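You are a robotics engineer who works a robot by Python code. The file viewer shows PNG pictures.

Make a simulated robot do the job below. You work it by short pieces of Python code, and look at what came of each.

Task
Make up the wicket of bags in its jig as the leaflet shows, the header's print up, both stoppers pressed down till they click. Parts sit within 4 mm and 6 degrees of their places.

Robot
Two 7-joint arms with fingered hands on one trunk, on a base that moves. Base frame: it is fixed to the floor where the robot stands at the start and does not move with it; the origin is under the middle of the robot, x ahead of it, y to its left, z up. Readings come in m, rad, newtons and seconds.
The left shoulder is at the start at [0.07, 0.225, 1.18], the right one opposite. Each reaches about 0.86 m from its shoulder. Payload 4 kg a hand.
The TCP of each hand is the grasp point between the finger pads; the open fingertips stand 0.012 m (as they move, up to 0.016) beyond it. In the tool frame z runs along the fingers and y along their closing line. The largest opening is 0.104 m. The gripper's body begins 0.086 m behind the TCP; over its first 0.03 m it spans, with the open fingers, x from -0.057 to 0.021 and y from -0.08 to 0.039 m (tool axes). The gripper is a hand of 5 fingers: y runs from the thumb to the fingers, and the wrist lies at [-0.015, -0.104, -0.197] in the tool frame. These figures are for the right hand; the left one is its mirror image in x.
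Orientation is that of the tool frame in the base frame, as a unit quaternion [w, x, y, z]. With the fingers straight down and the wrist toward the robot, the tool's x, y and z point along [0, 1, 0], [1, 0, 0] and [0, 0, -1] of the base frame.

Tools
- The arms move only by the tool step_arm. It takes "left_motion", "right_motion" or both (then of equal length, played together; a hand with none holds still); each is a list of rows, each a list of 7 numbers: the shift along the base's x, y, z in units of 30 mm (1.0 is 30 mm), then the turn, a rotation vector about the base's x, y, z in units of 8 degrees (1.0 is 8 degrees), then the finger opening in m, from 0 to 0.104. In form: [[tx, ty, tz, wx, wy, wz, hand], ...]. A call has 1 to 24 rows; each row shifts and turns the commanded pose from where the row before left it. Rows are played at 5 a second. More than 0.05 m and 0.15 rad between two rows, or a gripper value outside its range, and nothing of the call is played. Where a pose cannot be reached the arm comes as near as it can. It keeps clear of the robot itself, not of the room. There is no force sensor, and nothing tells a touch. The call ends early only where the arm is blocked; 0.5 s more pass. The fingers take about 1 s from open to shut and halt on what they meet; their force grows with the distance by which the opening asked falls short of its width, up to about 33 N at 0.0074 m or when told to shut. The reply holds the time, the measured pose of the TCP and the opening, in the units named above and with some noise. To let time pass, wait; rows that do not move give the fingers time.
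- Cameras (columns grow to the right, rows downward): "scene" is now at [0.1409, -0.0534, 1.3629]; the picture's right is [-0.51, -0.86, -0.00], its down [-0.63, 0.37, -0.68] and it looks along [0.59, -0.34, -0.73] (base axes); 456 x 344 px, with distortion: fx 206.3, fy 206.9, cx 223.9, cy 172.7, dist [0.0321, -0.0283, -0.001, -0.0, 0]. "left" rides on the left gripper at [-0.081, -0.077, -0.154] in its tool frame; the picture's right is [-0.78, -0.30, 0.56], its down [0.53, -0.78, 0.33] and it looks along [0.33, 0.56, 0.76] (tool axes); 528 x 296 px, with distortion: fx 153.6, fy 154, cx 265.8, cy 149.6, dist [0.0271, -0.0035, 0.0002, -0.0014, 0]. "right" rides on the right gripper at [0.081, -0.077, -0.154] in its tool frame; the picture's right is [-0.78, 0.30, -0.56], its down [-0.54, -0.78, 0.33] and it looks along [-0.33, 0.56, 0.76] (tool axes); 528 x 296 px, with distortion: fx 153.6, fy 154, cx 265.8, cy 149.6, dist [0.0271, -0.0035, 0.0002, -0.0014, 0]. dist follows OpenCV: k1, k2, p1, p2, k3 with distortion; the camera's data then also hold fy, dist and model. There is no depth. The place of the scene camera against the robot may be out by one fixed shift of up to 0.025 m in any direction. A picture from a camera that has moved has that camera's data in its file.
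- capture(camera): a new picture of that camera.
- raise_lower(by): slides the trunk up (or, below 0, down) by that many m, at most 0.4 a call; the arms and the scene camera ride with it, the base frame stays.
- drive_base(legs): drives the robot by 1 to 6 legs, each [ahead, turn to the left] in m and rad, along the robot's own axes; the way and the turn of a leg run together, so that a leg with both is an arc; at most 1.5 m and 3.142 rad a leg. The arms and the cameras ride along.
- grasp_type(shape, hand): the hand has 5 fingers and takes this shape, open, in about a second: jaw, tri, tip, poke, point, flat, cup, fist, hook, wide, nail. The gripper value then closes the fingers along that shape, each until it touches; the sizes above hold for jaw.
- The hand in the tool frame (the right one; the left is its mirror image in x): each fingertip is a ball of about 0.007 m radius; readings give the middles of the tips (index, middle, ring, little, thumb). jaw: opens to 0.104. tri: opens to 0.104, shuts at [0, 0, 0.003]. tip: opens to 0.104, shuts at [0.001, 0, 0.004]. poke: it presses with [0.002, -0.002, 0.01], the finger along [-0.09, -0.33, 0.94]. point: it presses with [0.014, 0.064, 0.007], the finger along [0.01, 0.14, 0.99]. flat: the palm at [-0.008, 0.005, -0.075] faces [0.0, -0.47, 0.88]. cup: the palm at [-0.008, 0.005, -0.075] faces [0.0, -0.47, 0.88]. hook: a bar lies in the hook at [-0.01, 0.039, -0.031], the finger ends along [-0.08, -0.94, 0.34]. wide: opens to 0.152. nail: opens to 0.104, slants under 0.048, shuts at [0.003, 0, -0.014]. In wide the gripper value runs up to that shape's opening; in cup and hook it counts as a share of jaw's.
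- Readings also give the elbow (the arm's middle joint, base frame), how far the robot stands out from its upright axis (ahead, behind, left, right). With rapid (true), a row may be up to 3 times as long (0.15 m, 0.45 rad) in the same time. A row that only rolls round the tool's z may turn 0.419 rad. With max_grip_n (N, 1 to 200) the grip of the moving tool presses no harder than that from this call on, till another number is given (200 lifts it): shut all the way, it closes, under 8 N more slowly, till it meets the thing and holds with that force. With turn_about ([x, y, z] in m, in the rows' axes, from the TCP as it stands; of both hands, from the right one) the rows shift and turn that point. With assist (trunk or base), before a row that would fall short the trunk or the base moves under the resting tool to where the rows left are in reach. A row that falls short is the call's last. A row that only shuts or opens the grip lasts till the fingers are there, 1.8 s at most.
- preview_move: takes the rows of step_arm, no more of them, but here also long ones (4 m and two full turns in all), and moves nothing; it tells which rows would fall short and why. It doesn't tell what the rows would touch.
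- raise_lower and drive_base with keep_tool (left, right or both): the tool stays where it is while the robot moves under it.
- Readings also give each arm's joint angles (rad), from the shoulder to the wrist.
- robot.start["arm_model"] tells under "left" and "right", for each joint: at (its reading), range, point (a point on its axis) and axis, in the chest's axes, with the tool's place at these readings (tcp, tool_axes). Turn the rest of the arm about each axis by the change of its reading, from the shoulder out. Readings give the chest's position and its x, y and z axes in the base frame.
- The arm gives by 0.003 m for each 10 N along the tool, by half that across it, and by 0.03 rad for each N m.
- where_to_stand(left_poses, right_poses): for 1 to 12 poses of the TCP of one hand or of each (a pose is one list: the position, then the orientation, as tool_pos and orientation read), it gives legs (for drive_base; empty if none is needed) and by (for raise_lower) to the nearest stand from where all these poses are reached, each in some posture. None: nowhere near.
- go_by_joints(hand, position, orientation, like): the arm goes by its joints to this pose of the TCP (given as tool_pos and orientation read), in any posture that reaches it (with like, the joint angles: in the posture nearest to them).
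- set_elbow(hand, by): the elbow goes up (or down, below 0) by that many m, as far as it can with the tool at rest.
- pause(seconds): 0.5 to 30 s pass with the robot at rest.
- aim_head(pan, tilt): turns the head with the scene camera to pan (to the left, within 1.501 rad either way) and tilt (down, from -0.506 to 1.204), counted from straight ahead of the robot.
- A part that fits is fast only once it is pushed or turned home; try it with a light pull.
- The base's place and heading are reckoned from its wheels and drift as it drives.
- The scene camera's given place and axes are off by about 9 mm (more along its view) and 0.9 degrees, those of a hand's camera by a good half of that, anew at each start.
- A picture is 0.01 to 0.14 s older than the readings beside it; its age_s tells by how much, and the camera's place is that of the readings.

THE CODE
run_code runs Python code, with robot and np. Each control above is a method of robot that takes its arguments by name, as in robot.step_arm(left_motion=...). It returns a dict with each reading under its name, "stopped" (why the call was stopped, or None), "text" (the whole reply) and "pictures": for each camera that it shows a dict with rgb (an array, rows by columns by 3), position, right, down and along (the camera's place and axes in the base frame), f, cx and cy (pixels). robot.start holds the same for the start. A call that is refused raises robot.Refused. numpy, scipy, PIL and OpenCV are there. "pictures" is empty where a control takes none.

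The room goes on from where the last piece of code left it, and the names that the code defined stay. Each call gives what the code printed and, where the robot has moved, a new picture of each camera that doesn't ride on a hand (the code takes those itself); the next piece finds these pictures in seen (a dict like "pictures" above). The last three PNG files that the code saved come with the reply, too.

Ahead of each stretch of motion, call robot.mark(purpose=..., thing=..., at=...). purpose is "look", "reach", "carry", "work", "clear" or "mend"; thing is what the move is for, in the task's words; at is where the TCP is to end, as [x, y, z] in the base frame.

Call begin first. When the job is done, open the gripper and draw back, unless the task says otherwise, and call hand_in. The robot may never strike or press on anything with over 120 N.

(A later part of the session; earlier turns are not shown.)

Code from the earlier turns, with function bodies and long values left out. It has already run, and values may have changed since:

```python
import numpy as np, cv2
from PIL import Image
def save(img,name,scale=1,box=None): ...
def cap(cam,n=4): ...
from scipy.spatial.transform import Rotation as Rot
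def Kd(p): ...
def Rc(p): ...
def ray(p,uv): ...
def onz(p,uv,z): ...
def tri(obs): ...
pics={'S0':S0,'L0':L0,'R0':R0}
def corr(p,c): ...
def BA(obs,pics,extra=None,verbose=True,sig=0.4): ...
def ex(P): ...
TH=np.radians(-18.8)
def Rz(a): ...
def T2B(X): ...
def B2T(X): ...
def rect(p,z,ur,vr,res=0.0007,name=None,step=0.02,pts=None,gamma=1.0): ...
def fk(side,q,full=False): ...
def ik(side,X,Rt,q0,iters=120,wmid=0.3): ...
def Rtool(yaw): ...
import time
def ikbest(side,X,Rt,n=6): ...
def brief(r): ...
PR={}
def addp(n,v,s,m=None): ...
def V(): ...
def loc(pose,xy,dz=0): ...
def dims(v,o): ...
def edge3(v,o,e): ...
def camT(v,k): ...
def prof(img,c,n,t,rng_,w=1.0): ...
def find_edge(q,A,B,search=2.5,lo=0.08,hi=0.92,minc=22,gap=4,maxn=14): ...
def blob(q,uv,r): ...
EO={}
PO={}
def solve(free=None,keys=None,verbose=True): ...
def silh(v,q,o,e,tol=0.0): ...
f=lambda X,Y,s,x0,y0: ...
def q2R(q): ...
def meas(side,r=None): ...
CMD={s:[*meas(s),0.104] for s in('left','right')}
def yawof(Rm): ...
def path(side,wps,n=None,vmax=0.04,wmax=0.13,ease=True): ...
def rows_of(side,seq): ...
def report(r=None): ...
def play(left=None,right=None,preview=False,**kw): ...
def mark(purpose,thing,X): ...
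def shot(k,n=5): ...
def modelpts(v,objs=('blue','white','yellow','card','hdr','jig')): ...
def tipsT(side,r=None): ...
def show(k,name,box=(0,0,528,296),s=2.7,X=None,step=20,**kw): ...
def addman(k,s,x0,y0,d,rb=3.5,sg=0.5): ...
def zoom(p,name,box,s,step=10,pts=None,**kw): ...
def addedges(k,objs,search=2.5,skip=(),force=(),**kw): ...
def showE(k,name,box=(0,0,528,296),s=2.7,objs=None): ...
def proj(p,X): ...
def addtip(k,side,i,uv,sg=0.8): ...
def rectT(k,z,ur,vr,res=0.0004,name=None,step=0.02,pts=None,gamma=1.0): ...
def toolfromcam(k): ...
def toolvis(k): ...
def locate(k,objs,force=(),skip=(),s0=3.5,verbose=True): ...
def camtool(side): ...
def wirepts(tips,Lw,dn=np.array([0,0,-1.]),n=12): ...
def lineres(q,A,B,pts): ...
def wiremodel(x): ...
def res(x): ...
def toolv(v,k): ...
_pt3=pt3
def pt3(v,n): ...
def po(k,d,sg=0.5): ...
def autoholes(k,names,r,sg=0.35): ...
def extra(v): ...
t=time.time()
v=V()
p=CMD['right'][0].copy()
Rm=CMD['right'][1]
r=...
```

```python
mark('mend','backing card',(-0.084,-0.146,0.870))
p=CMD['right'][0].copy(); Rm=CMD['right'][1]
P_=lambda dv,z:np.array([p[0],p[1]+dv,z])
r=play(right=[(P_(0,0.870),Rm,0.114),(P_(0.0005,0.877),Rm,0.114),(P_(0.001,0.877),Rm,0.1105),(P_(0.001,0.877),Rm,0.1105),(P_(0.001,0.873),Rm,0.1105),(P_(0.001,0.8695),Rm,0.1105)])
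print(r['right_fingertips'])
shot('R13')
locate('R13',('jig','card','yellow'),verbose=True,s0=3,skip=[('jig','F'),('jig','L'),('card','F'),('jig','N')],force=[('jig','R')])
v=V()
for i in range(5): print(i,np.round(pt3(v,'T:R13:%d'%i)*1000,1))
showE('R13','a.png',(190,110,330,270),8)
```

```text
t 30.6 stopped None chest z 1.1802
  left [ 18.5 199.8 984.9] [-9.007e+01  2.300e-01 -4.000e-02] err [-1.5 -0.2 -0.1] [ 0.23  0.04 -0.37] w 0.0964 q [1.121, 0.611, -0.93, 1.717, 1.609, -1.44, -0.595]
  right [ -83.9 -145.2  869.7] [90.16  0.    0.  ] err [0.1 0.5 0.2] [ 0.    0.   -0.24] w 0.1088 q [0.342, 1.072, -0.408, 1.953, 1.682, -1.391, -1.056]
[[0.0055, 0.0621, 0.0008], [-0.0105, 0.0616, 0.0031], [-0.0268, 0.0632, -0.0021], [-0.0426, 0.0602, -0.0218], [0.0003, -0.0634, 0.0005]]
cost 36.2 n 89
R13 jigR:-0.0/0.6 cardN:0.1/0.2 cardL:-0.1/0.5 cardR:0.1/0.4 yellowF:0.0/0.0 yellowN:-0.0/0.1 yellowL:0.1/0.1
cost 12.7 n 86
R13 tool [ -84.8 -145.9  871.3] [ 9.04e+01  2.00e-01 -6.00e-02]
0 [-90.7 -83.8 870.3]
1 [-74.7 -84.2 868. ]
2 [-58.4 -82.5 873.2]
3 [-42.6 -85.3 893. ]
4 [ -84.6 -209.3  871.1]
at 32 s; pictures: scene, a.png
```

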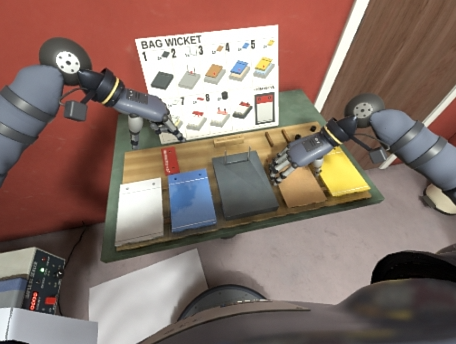

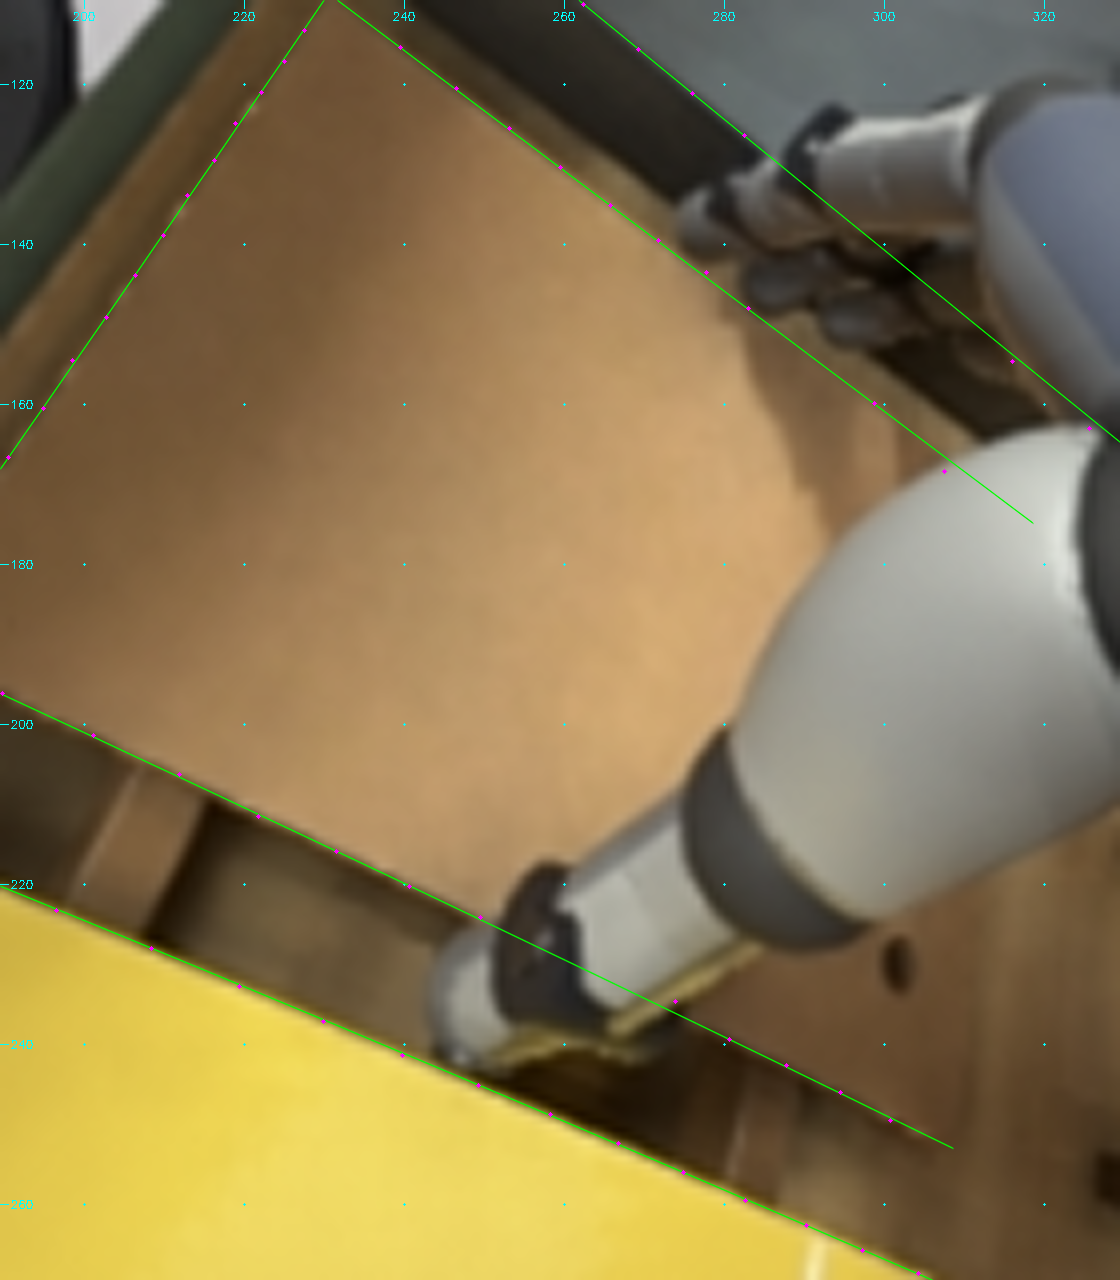

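```python
mark('reach','backing card',(-0.084,-0.146,0.864))
p=CMD['right'][0].copy(); Rm=CMD['right'][1]
r=play(right=[(P_(0,0.8665),Rm,0.1105),(P_(0,0.864),Rm,0.1105),(P_(0,0.864),Rm,0.1105),(P_(0,0.864),Rm,0.102),(P_(0,0.864),Rm,0.102)],max_grip_n=16)
print(r['right_fingertips'])
shot('R14')
locate('R14',('jig','yellow'),verbose=True,s0=3,skip=[('jig','F'),('jig','L'),('card','F'),('jig','N')],force=[('jig','R')])
v=V()
for i in range(5): print(i,np.round(pt3(v,'T:R14:%d'%i)*1000,1))
addedges('R14',('card',),2.5,skip=[('card','F')])
showE('R14','a.png',(150,90,340,280),6)
```

```text
t 34.2 stopped None chest z 1.1802
  left [ 18.  199.9 984.9] [-9.007e+01  2.300e-01 -4.000e-02] err [-2.  -0.1 -0.1] [ 0.23  0.04 -0.37] w 0.0964 q [1.121, 0.611, -0.93, 1.717, 1.607, -1.438, -0.595]
  right [ -83.6 -145.7  865.3] [ 9.038e+01  3.400e-01 -6.000e-02] err [ 0.4 -0.   1.3] [-0.34 -0.06 -0.02] w 0.1015 q [0.339, 1.066, -0.414, 1.946, 1.67, -1.386, -1.063]
[[0.0066, 0.0617, 0.001], [-0.0108, 0.0605, 0.003], [-0.0267, 0.0614, -0.0003], [-0.0433, 0.0538, -0.0174], [-0.0004, -0.0607, 0.0013]]
cost 8.2 n 51
R14 jigR:0.1/0.5 yellowF:0.0/0.0 yellowN:-0.0/0.1 yellowL:0.0/0.1
cost 4.5 n 50
R14 tool [ -84.4 -145.9  866.2] [ 9.034e+01  2.700e-01 -8.000e-02]
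0 [-91.4 -84.3 865. ]
1 [-74.  -85.4 863. ]
2 [-58.1 -84.4 866.3]
3 [-41.5 -91.8 883.5]
4 [ -83.7 -206.6  865.2]
at 36 s; pictures: scene, a.png
```

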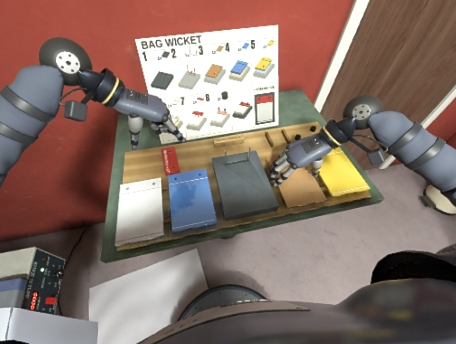

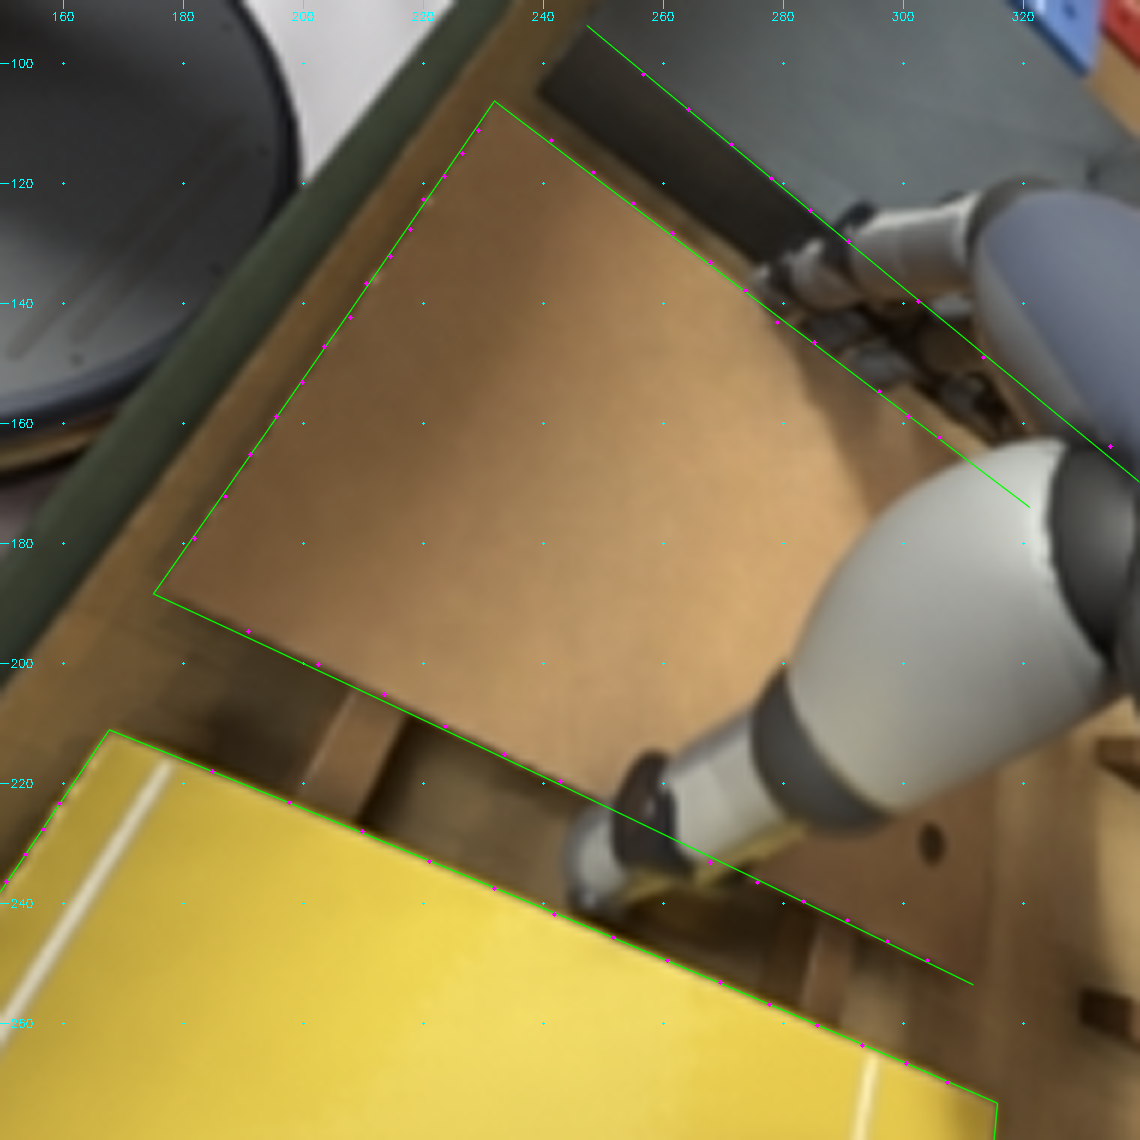

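```python
mark('carry','backing card',(-0.068,0.002,0.886))
p=CMD['right'][0].copy(); Rm=CMD['right'][1]
r=play(right=[(p+[0,0.0003,0.005],Rm,0.102),(p+[0,0.001,0.015],Rm,0.102),(p+[0.001,0.003,0.035],Rm,0.102),(p+[0.003,0.010,0.058],Rm,0.102)])
print(r['right_fingertips'])
shot('R15'); shot('L15'); shot('S15')
locate('R15',('jig','yellow'),verbose=True,s0=3,skip=[('jig','F'),('jig','L'),('jig','R')])
v=V()
def xf(pose,T0,T1):
    """move a 6-dof object pose (x,y,z,yaw,rx,ry) along with a tool"""
    pose=np.r_[pose,0,0][:6]; Ro=Rz(pose[3])@Rot.from_rotvec([pose[4],pose[5],0]).as_matrix()
    D=T1[1]@T0[1].T; Rn=D@Ro; pn=T1[0]+D@(pose[:3]-T0[0])
    yaw=np.arctan2(Rn[1,0]-Rn[0,1],Rn[0,0]+Rn[1,1]); rv=Rot.from_matrix(Rz(yaw).T@Rn).as_rotvec()
    return np.r_[pn,yaw,rv[0],rv[1]]
addp('card@15',xf(v['card'],toolv(v,'R14'),toolv(v,'R15')),[.002,.002,.002,.02,.02,.03])
X=lambda o:[edge3(V(),o,e)[0] for e in 'FNLR']+[pt3(V(),o+'.L'),pt3(V(),o+'.R'),V()['wL'],V()['wR']]
show('R15','a.png',(150,80,380,296),5,X=X('card@15')); show('L15','b.png',(220,10,340,130),9,X=X('card@15'),step=10); show('S15','c.png',(210,120,350,220),9,X=X('card@15'),step=10)
```

```text
t 37.3 stopped None chest z 1.1802
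  left [ 18.4 200.  984.7] [-9.007e+01  2.300e-01 -4.000e-02] err [-1.6  0.  -0.3] [ 0.23  0.04 -0.37] w 0.0964 q [1.121, 0.611, -0.93, 1.717, 1.609, -1.438, -0.595]
  right [ -80.7 -135.7  924.1] [ 9.05e+01  9.00e-02 -1.30e-01] err [ 0.3 -0.   2.1] [-0.09 -0.13  0.1 ] w 0.1037 q [0.463, 1.072, -0.391, 2.004, 1.735, -1.48, -0.939]
[[0.0066, 0.0575, 0.0026], [-0.0107, 0.0578, 0.0032], [-0.0272, 0.0593, -0.0003], [-0.0429, 0.0562, -0.0185], [-0.0008, -0.0594, 0.0013]]
cost 1.5 n 44
R15 jigN:-0.2/0.0 yellowF:0.0/0.0 yellowN:0.0/0.1 yellowL:0.0/0.1
cost 1.6 n 44
R15 tool [ -81.8 -136.4  924.6] [9.037e+01 1.200e-01 3.000e-02]
at 42 s; pictures: scene, a.png, b.png, c.png
```

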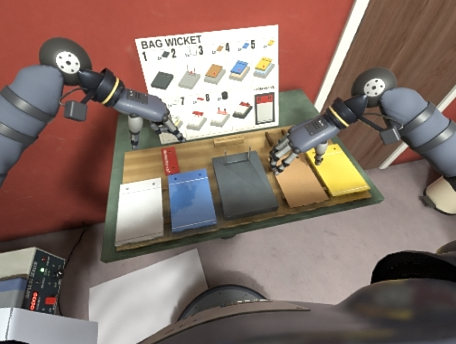

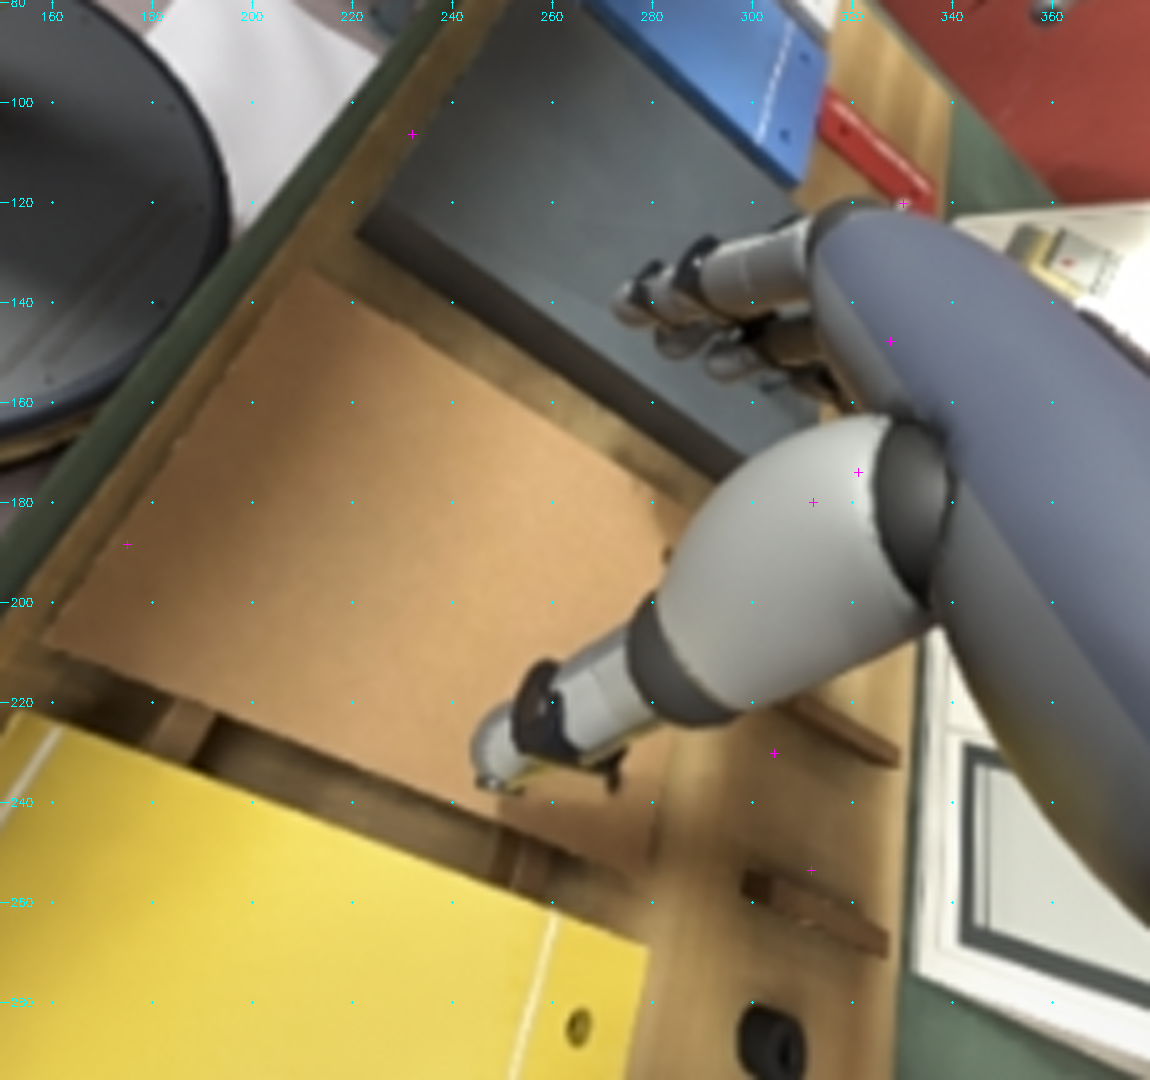

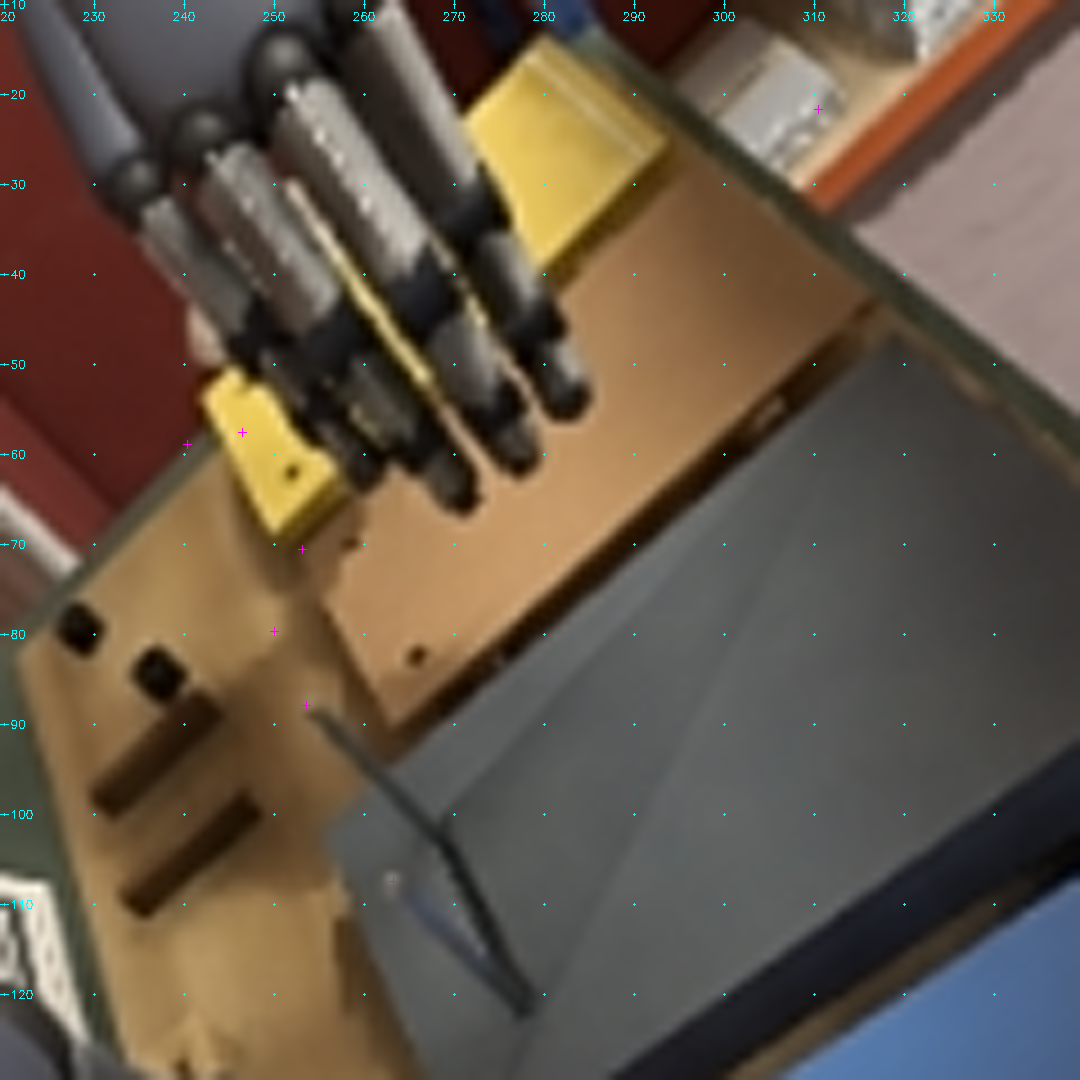

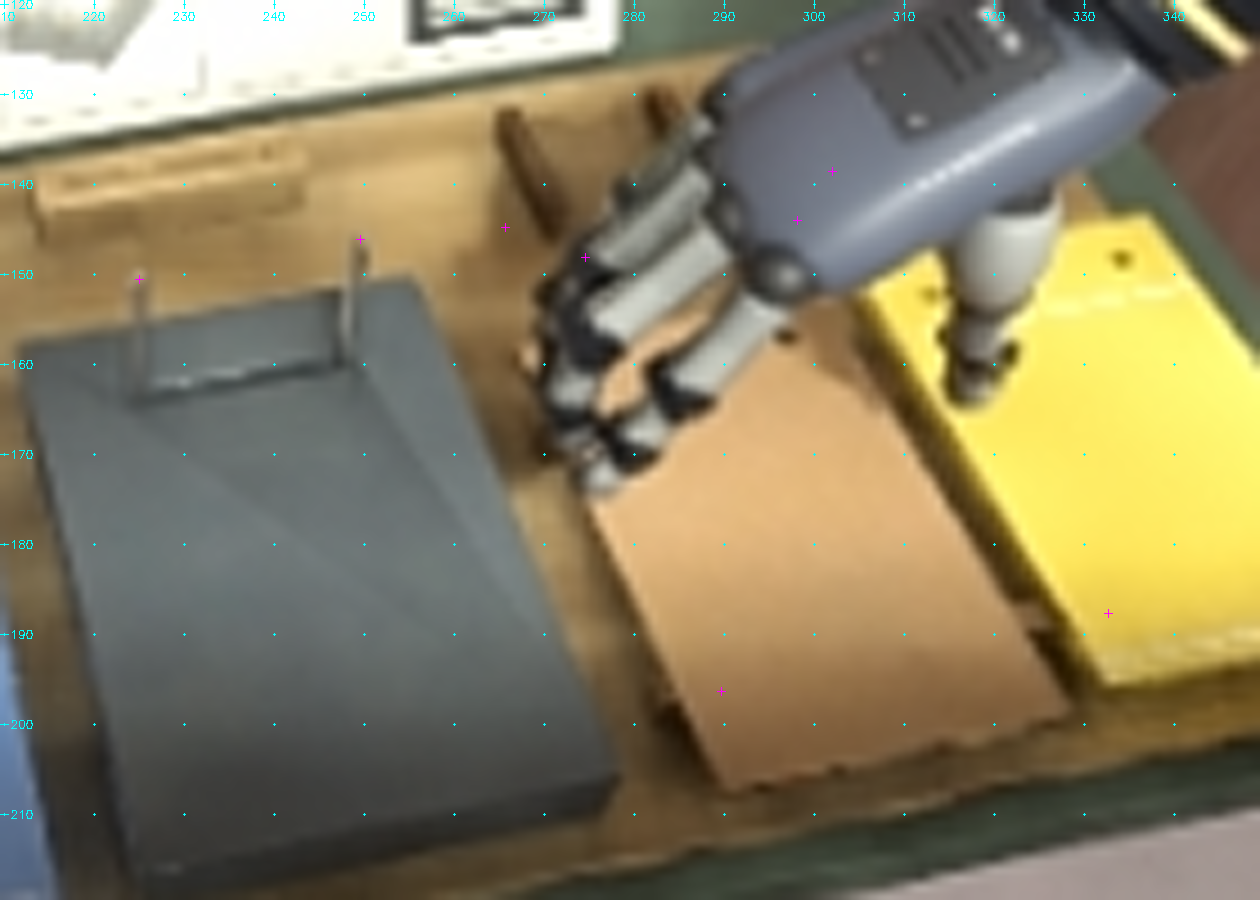

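```python
del PR['card@15']
addp('card@1',V()['card']+[0,0,0,0.015],[.01,.01,.0003,.05]); PR['card@1'][0][:]=V()['card']+[0,0,0,0.022]
locate('L15',('jig','blue','white'),verbose=False,s0=2.5); locate('S15',('jig','blue','white'),verbose=False,s0=2)
for it in range(2):
    addedges('R15',('card@1',),3 if it==0 else 1.75,skip=[('card@1','F')],force=[('card@1','R')])
    autoholes('L15',['card@1.L'],2.2); addedges('L15',('card@1',),2,skip=[('card@1','R'),('card@1','L')]); addedges('S15',('card@1',),2,skip=[('card@1','F')])
    solve(free=['card@1'],keys=['R15','L15','S15'],verbose=it==1)
v=V()
for u in(-0.06,-0.084,-0.1):
    print(u,np.round(loc(v['card@1'],[(u-v['card@1'][0],.055),(u-v['card@1'][0],-.055)])[:,1]*1000,1))
# board height
PR['board'][0][:]=[0,0,0.853,0.003]; PR['boardD'][0][:]=[0.139,-0.170,0.343,-0.338]
show('L11','a.png',(200,0,528,296),4,X=[edge3(V(),'board',e)[0] for e in 'FNLR'])
a=rectT('L11',0.853,(-0.2,0.16),(0.06,0.38),0.0006,None); b=rectT('L1',0.853,(-0.2,0.16),(0.06,0.38),0.0006,None); c=rectT('S1',0.853,(-0.2,0.16),(0.06,0.38),0.0006,None)
Image.fromarray(np.hstack([a,b,c])).save('b.png')
a=rectT('R15',0.865,(-0.2,0.16),(-0.36,-0.06),0.0006,None); b=rectT('R1',0.865,(-0.2,0.16),(-0.36,-0.06),0.0006,None); c=rectT('R13',0.865,(-0.2,0.16),(-0.36,-0.06),0.0006,None)
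Image.fromarray(np.hstack([a,b,c])).save('c.png')
```

```text
cost 23.9 n 128
cost 12.2 n 127
L15 tool [ 18.7 198.6 986. ] [-89.98   0.14  -0.1 ]
cost 1.4 n 81
cost 1.4 n 81
cost 20.0 n 282
R15 jigN:-0.2/0.0 yellowF:0.0/0.0 yellowN:0.0/0.1 yellowL:0.0/0.1 card@1N:-0.1/0.2 card@1L:-0.1/0.2 card@1R:-0.0/0.1
L15 jigF:-0.1/0.0 jigN:-1.4/0.1 jigR:-0.0/0.1 blueF:0.0/0.0 blueN:0.2/0.1 blueR:-0.0/0.1 whiteF:0.1/0.0 whiteN:-0.0/0.1 whiteL:-0.0/0.1 whiteR:-0.1/0.1 card@1F:-0.1/0.2 card@1N:0.5/0.0 card@1.L:(-0.3,-0.7)
S15 jigF:0.1/0.1 jigR:-0.0/0.1 blueF:-0.1/0.1 blueL:0.0/0.1 blueR:-0.0/0.1 whiteF:0.0/0.1 whiteL:0.0/0.1 card@1R:-0.1/0.5
card@1 [ -14.1 -149.4  867.8   17.3] +- [0.2 0.3 0.3 2.9]
cost 22.7 n 283
-0.06 [ -95.2 -205.2]
-0.084 [ -95.6 -205.6]
-0.1 [ -95.9 -205.9]
at 42 s; pictures: a.png, b.png, c.png
```

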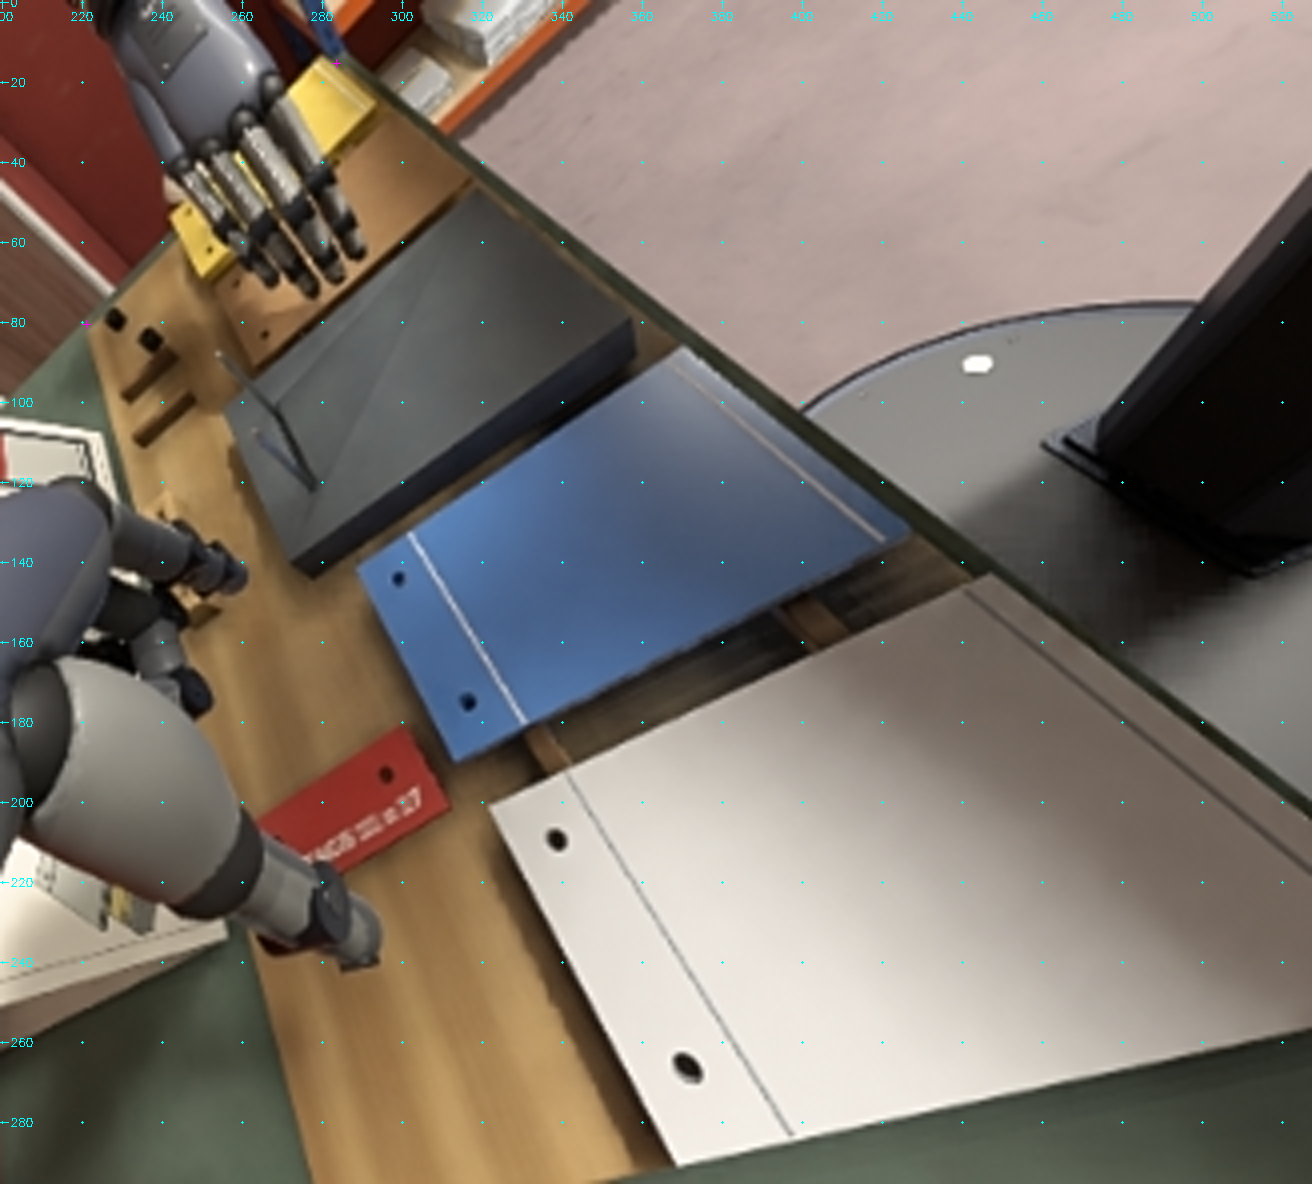

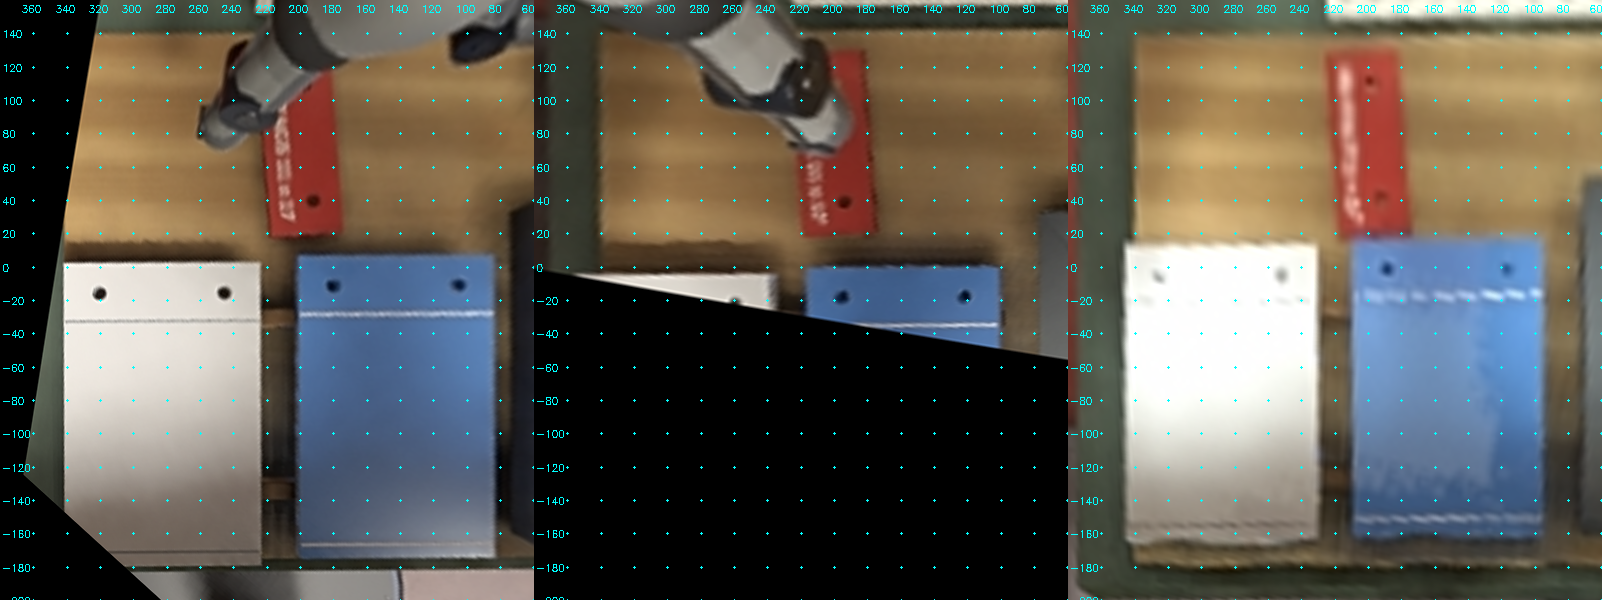

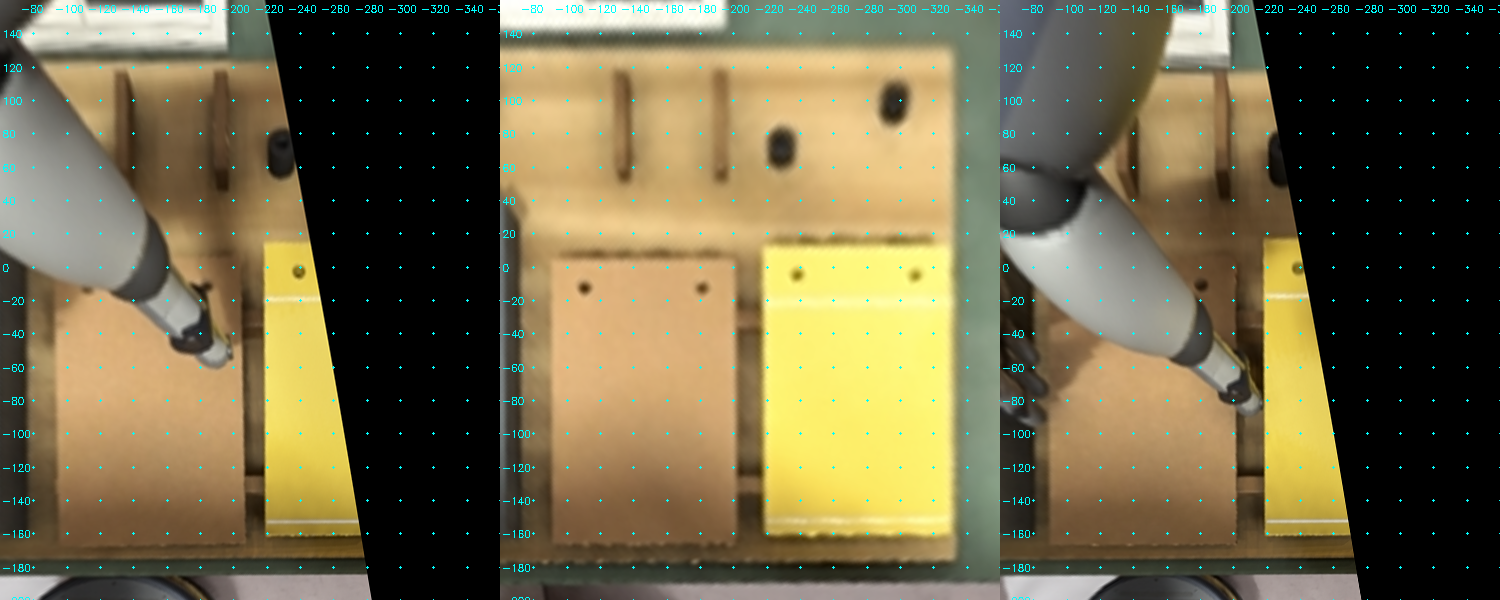

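```python
def Rtilt(yaw,roll=0,pitch=0): return Rot.from_rotvec(np.radians([roll,pitch,0])).as_matrix()@Rtool(yaw)
mark('mend','backing card',(-0.084,-0.1497,0.8625))
Rg=Rtilt(91,2.0); A=lambda u,v_,z:np.array([u,v_,z])
seq=[(A(-0.082,-0.139,0.912),Rtilt(90.7,1.0),0.116),(A(-0.084,-0.143,0.897),Rg,0.116),(A(-0.084,-0.1435,0.886),Rg,0.113),(A(-0.084,-0.1435,0.879),Rg,0.113),(A(-0.084,-0.1435,0.8745),Rg,0.113)]
r=play(right=seq); print(r['right_fingertips'])
shot('R16')
locate('R16',('jig','card@1','yellow'),verbose=True,s0=3,skip=[('jig','F'),('jig','L'),('card@1','F'),('jig','N')],force=[('jig','R')])
v=V()
for i in range(5): print(i,np.round(pt3(v,'T:R16:%d'%i)*1000,1))
showE('R16','a.png',(190,110,330,270),8)
```

```text
t 43.3 stopped None chest z 1.1802
  left [ 18.3 199.9 984.7] [-9.007e+01  2.300e-01 -4.000e-02] err [-1.7 -0.1 -0.3] [ 0.23  0.04 -0.37] w 0.0964 q [1.121, 0.611, -0.93, 1.717, 1.609, -1.438, -0.595]
  right [ -84.4 -142.7  875.7] [ 9.12e+01 -1.86e+00 -6.00e-02] err [-0.4  0.8  1.2] [-0.13 -0.03  0.19] w 0.1119 q [0.335, 1.068, -0.391, 1.944, 1.719, -1.396, -1.082]
[[0.006, 0.0629, 0.0], [-0.0106, 0.0646, 0.002], [-0.0278, 0.0634, -0.0017], [-0.0424, 0.058, -0.0205], [-0.0005, -0.0651, -0.0011]]
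cost 29.9 n 87
R16 jigR:-0.2/0.7 card@1N:0.0/0.2 card@1L:-0.0/0.2 card@1R:0.3/0.1 yellowF:0.1/0.0 yellowN:0.0/0.1 yellowL:0.2/0.1
cost 12.8 n 85
R16 tool [ -85.5 -143.4  875.7] [ 9.112e+01 -1.740e+00  6.000e-02]
0 [-92.7 -80.7 877.6]
1 [-76.2 -78.6 875.7]
2 [-58.9 -79.5 879.3]
3 [-44.2 -85.2 897.9]
4 [ -83.7 -208.5  874.9]
at 45 s; pictures: scene, a.png
```

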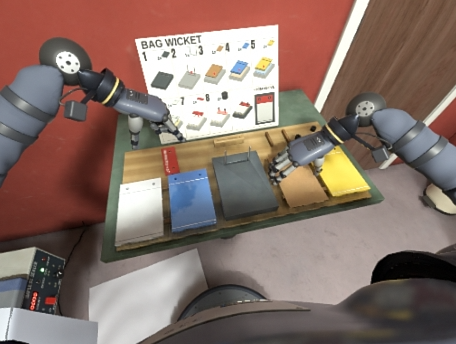

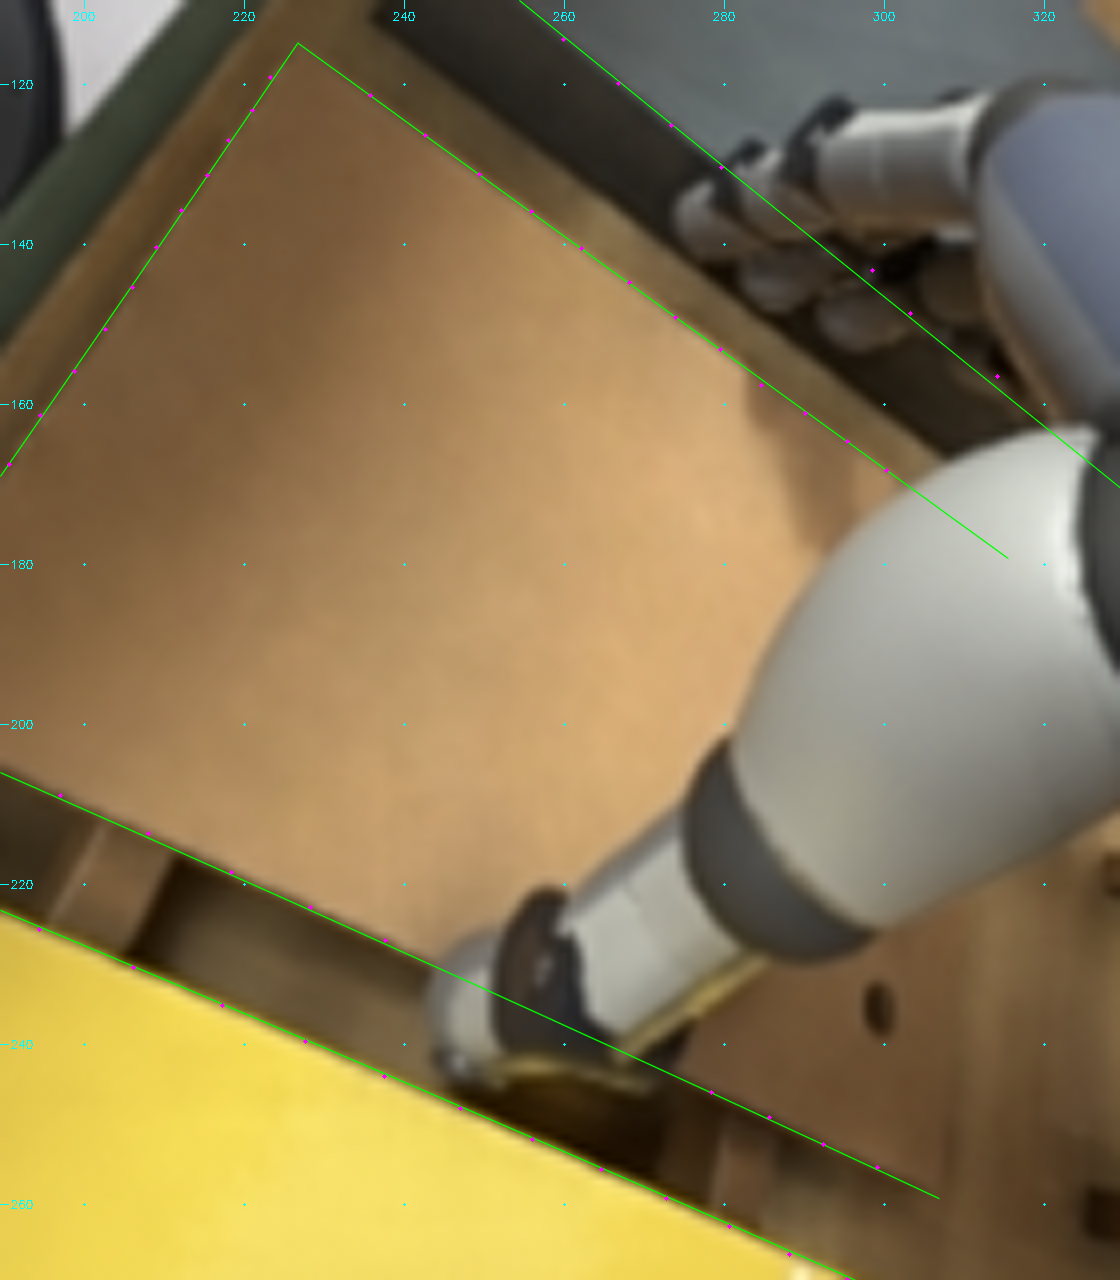

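```python
seq=[(A(-0.084,-0.1452,0.872),Rg,0.113),(A(-0.084,-0.1475,0.8705),Rg,0.113),(A(-0.084,-0.1497,0.8685),Rg,0.113),(A(-0.084,-0.150,0.8655),Rg,0.113),(A(-0.084,-0.150,0.8625),Rg,0.113)]
r=play(right=seq); print(r['right_fingertips'])
shot('R17')
locate('R17',('jig','card@1'),verbose=True,s0=3,skip=[('jig','F'),('jig','L'),('card@1','F'),('jig','N')],force=[('jig','R'),('card@1','R')])
v=V()
for i in range(5): print(i,np.round(pt3(v,'T:R17:%d'%i)*1000,1))
EO['R17']['yellow','L']=[]
showE('R17','a.png',(190,110,330,270),8); del EO['R17']['yellow','L']
```

```text
t 48.2 stopped None chest z 1.1802
  left [ 18.5 199.8 984.7] [-9.007e+01  2.300e-01 -4.000e-02] err [-1.5 -0.2 -0.3] [ 0.23  0.04 -0.37] w 0.0964 q [1.121, 0.611, -0.93, 1.717, 1.609, -1.438, -0.595]
  right [ -83.4 -149.2  863.7] [ 9.119e+01 -1.850e+00  5.000e-02] err [0.6 0.8 1.2] [-0.15  0.09  0.2 ] w 0.1119 q [0.314, 1.068, -0.393, 1.915, 1.716, -1.386, -1.122]
[[0.006, 0.0629, 0.0], [-0.0106, 0.0646, 0.002], [-0.0278, 0.0634, -0.0017], [-0.0436, 0.0607, -0.0222], [-0.0011, -0.0634, -0.0004]]
cost 18.3 n 59
R17 jigR:-0.2/0.4 card@1N:0.0/0.3 card@1L:-0.0/0.6 card@1R:-0.1/0.2
cost 11.7 n 59
R17 tool [ -84.  -150.3  864.1] [91.17 -1.8   0.11]
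0 [-91.3 -87.6 866.1]
1 [-74.8 -85.5 864.1]
2 [-57.5 -86.5 867.7]
3 [-41.6 -89.5 888.1]
4 [ -81.6 -213.7  862.5]
at 50 s; pictures: scene, a.png
```

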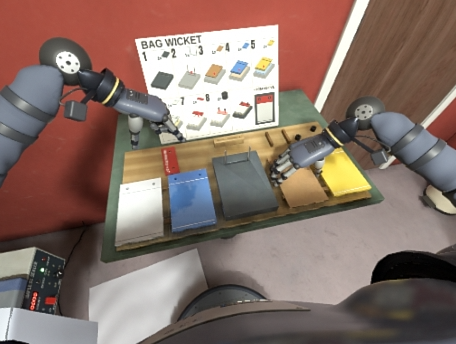

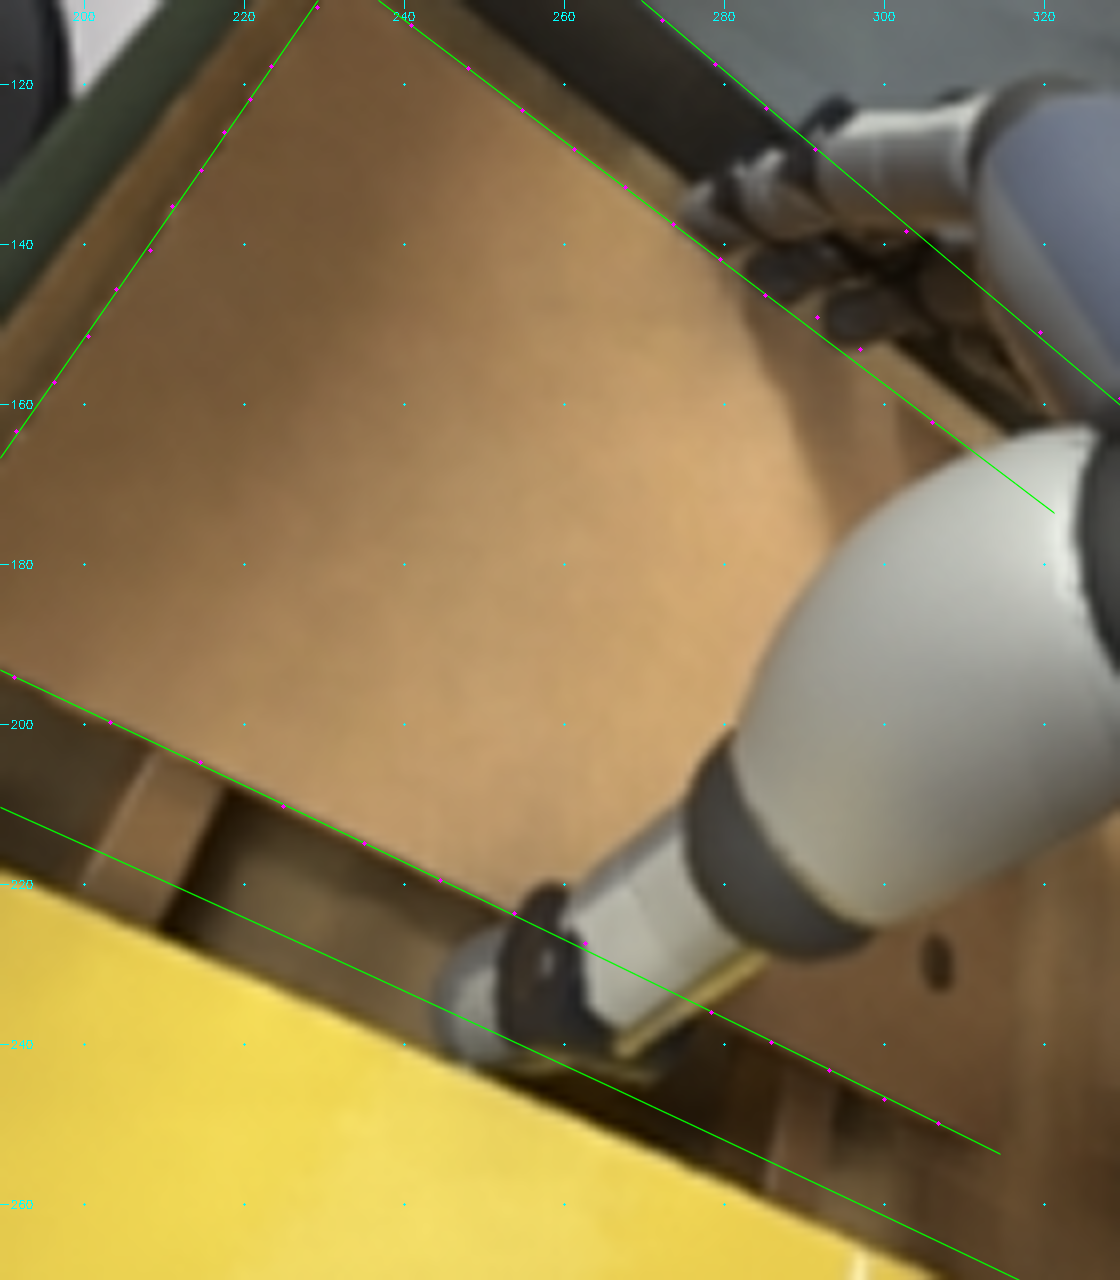

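```python
g=0.090
seq=[(A(-0.084,-0.150,0.8617),Rg,0.104),(A(-0.084,-0.150,0.8617),Rg,g),(A(-0.084,-0.150,0.8617),Rg,g),(A(-0.084,-0.150,0.8617),Rg,g)]
r=play(right=seq,max_grip_n=14); print(r['right_fingertips'])
shot('R18')
locate('R18',('jig','card@1'),verbose=True,s0=3,skip=[('jig','F'),('jig','L'),('card@1','F'),('jig','N')],force=[('jig','R'),('card@1','R')])
v=V()
for i in range(5): print(i,np.round(pt3(v,'T:R18:%d'%i)*1000,1))
showE('R18','a.png',(190,110,330,270),8)
```

```text
t 53.1 stopped None chest z 1.1803
  left [ 18.  200.2 984.8] [-9.007e+01  2.300e-01 -4.000e-02] err [-2.   0.2 -0.2] [ 0.23  0.04 -0.37] w 0.0964 q [1.121, 0.611, -0.93, 1.717, 1.607, -1.438, -0.595]
  right [ -84.3 -148.9  865. ] [91.2  -1.53 -0.11] err [-0.3  1.1  3.3] [-0.47 -0.09  0.19] w 0.1048 q [0.319, 1.068, -0.393, 1.918, 1.71, -1.389, -1.115]
[[0.0055, 0.0608, 0.0016], [-0.0104, 0.0604, 0.0026], [-0.028, 0.0605, -0.001], [-0.0415, 0.0544, -0.0174], [-0.0001, -0.0607, 0.0013]]
cost 32.1 n 57
R18 jigR:-0.5/0.8 card@1N:-0.1/0.3 card@1L:-0.3/0.4 card@1R:-0.0/0.4
cost 18.3 n 57
R18 tool [ -83.7 -151.4  866.3] [91.29 -1.39 -0.  ]
0 [-90.5 -90.7 866.1]
1 [-74.6 -90.7 865.1]
2 [-57.  -90.3 868.7]
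3 [-43.4 -96.5 885. ]
4 [ -82.2 -212.   863.5]
at 55 s; pictures: scene, a.png
```

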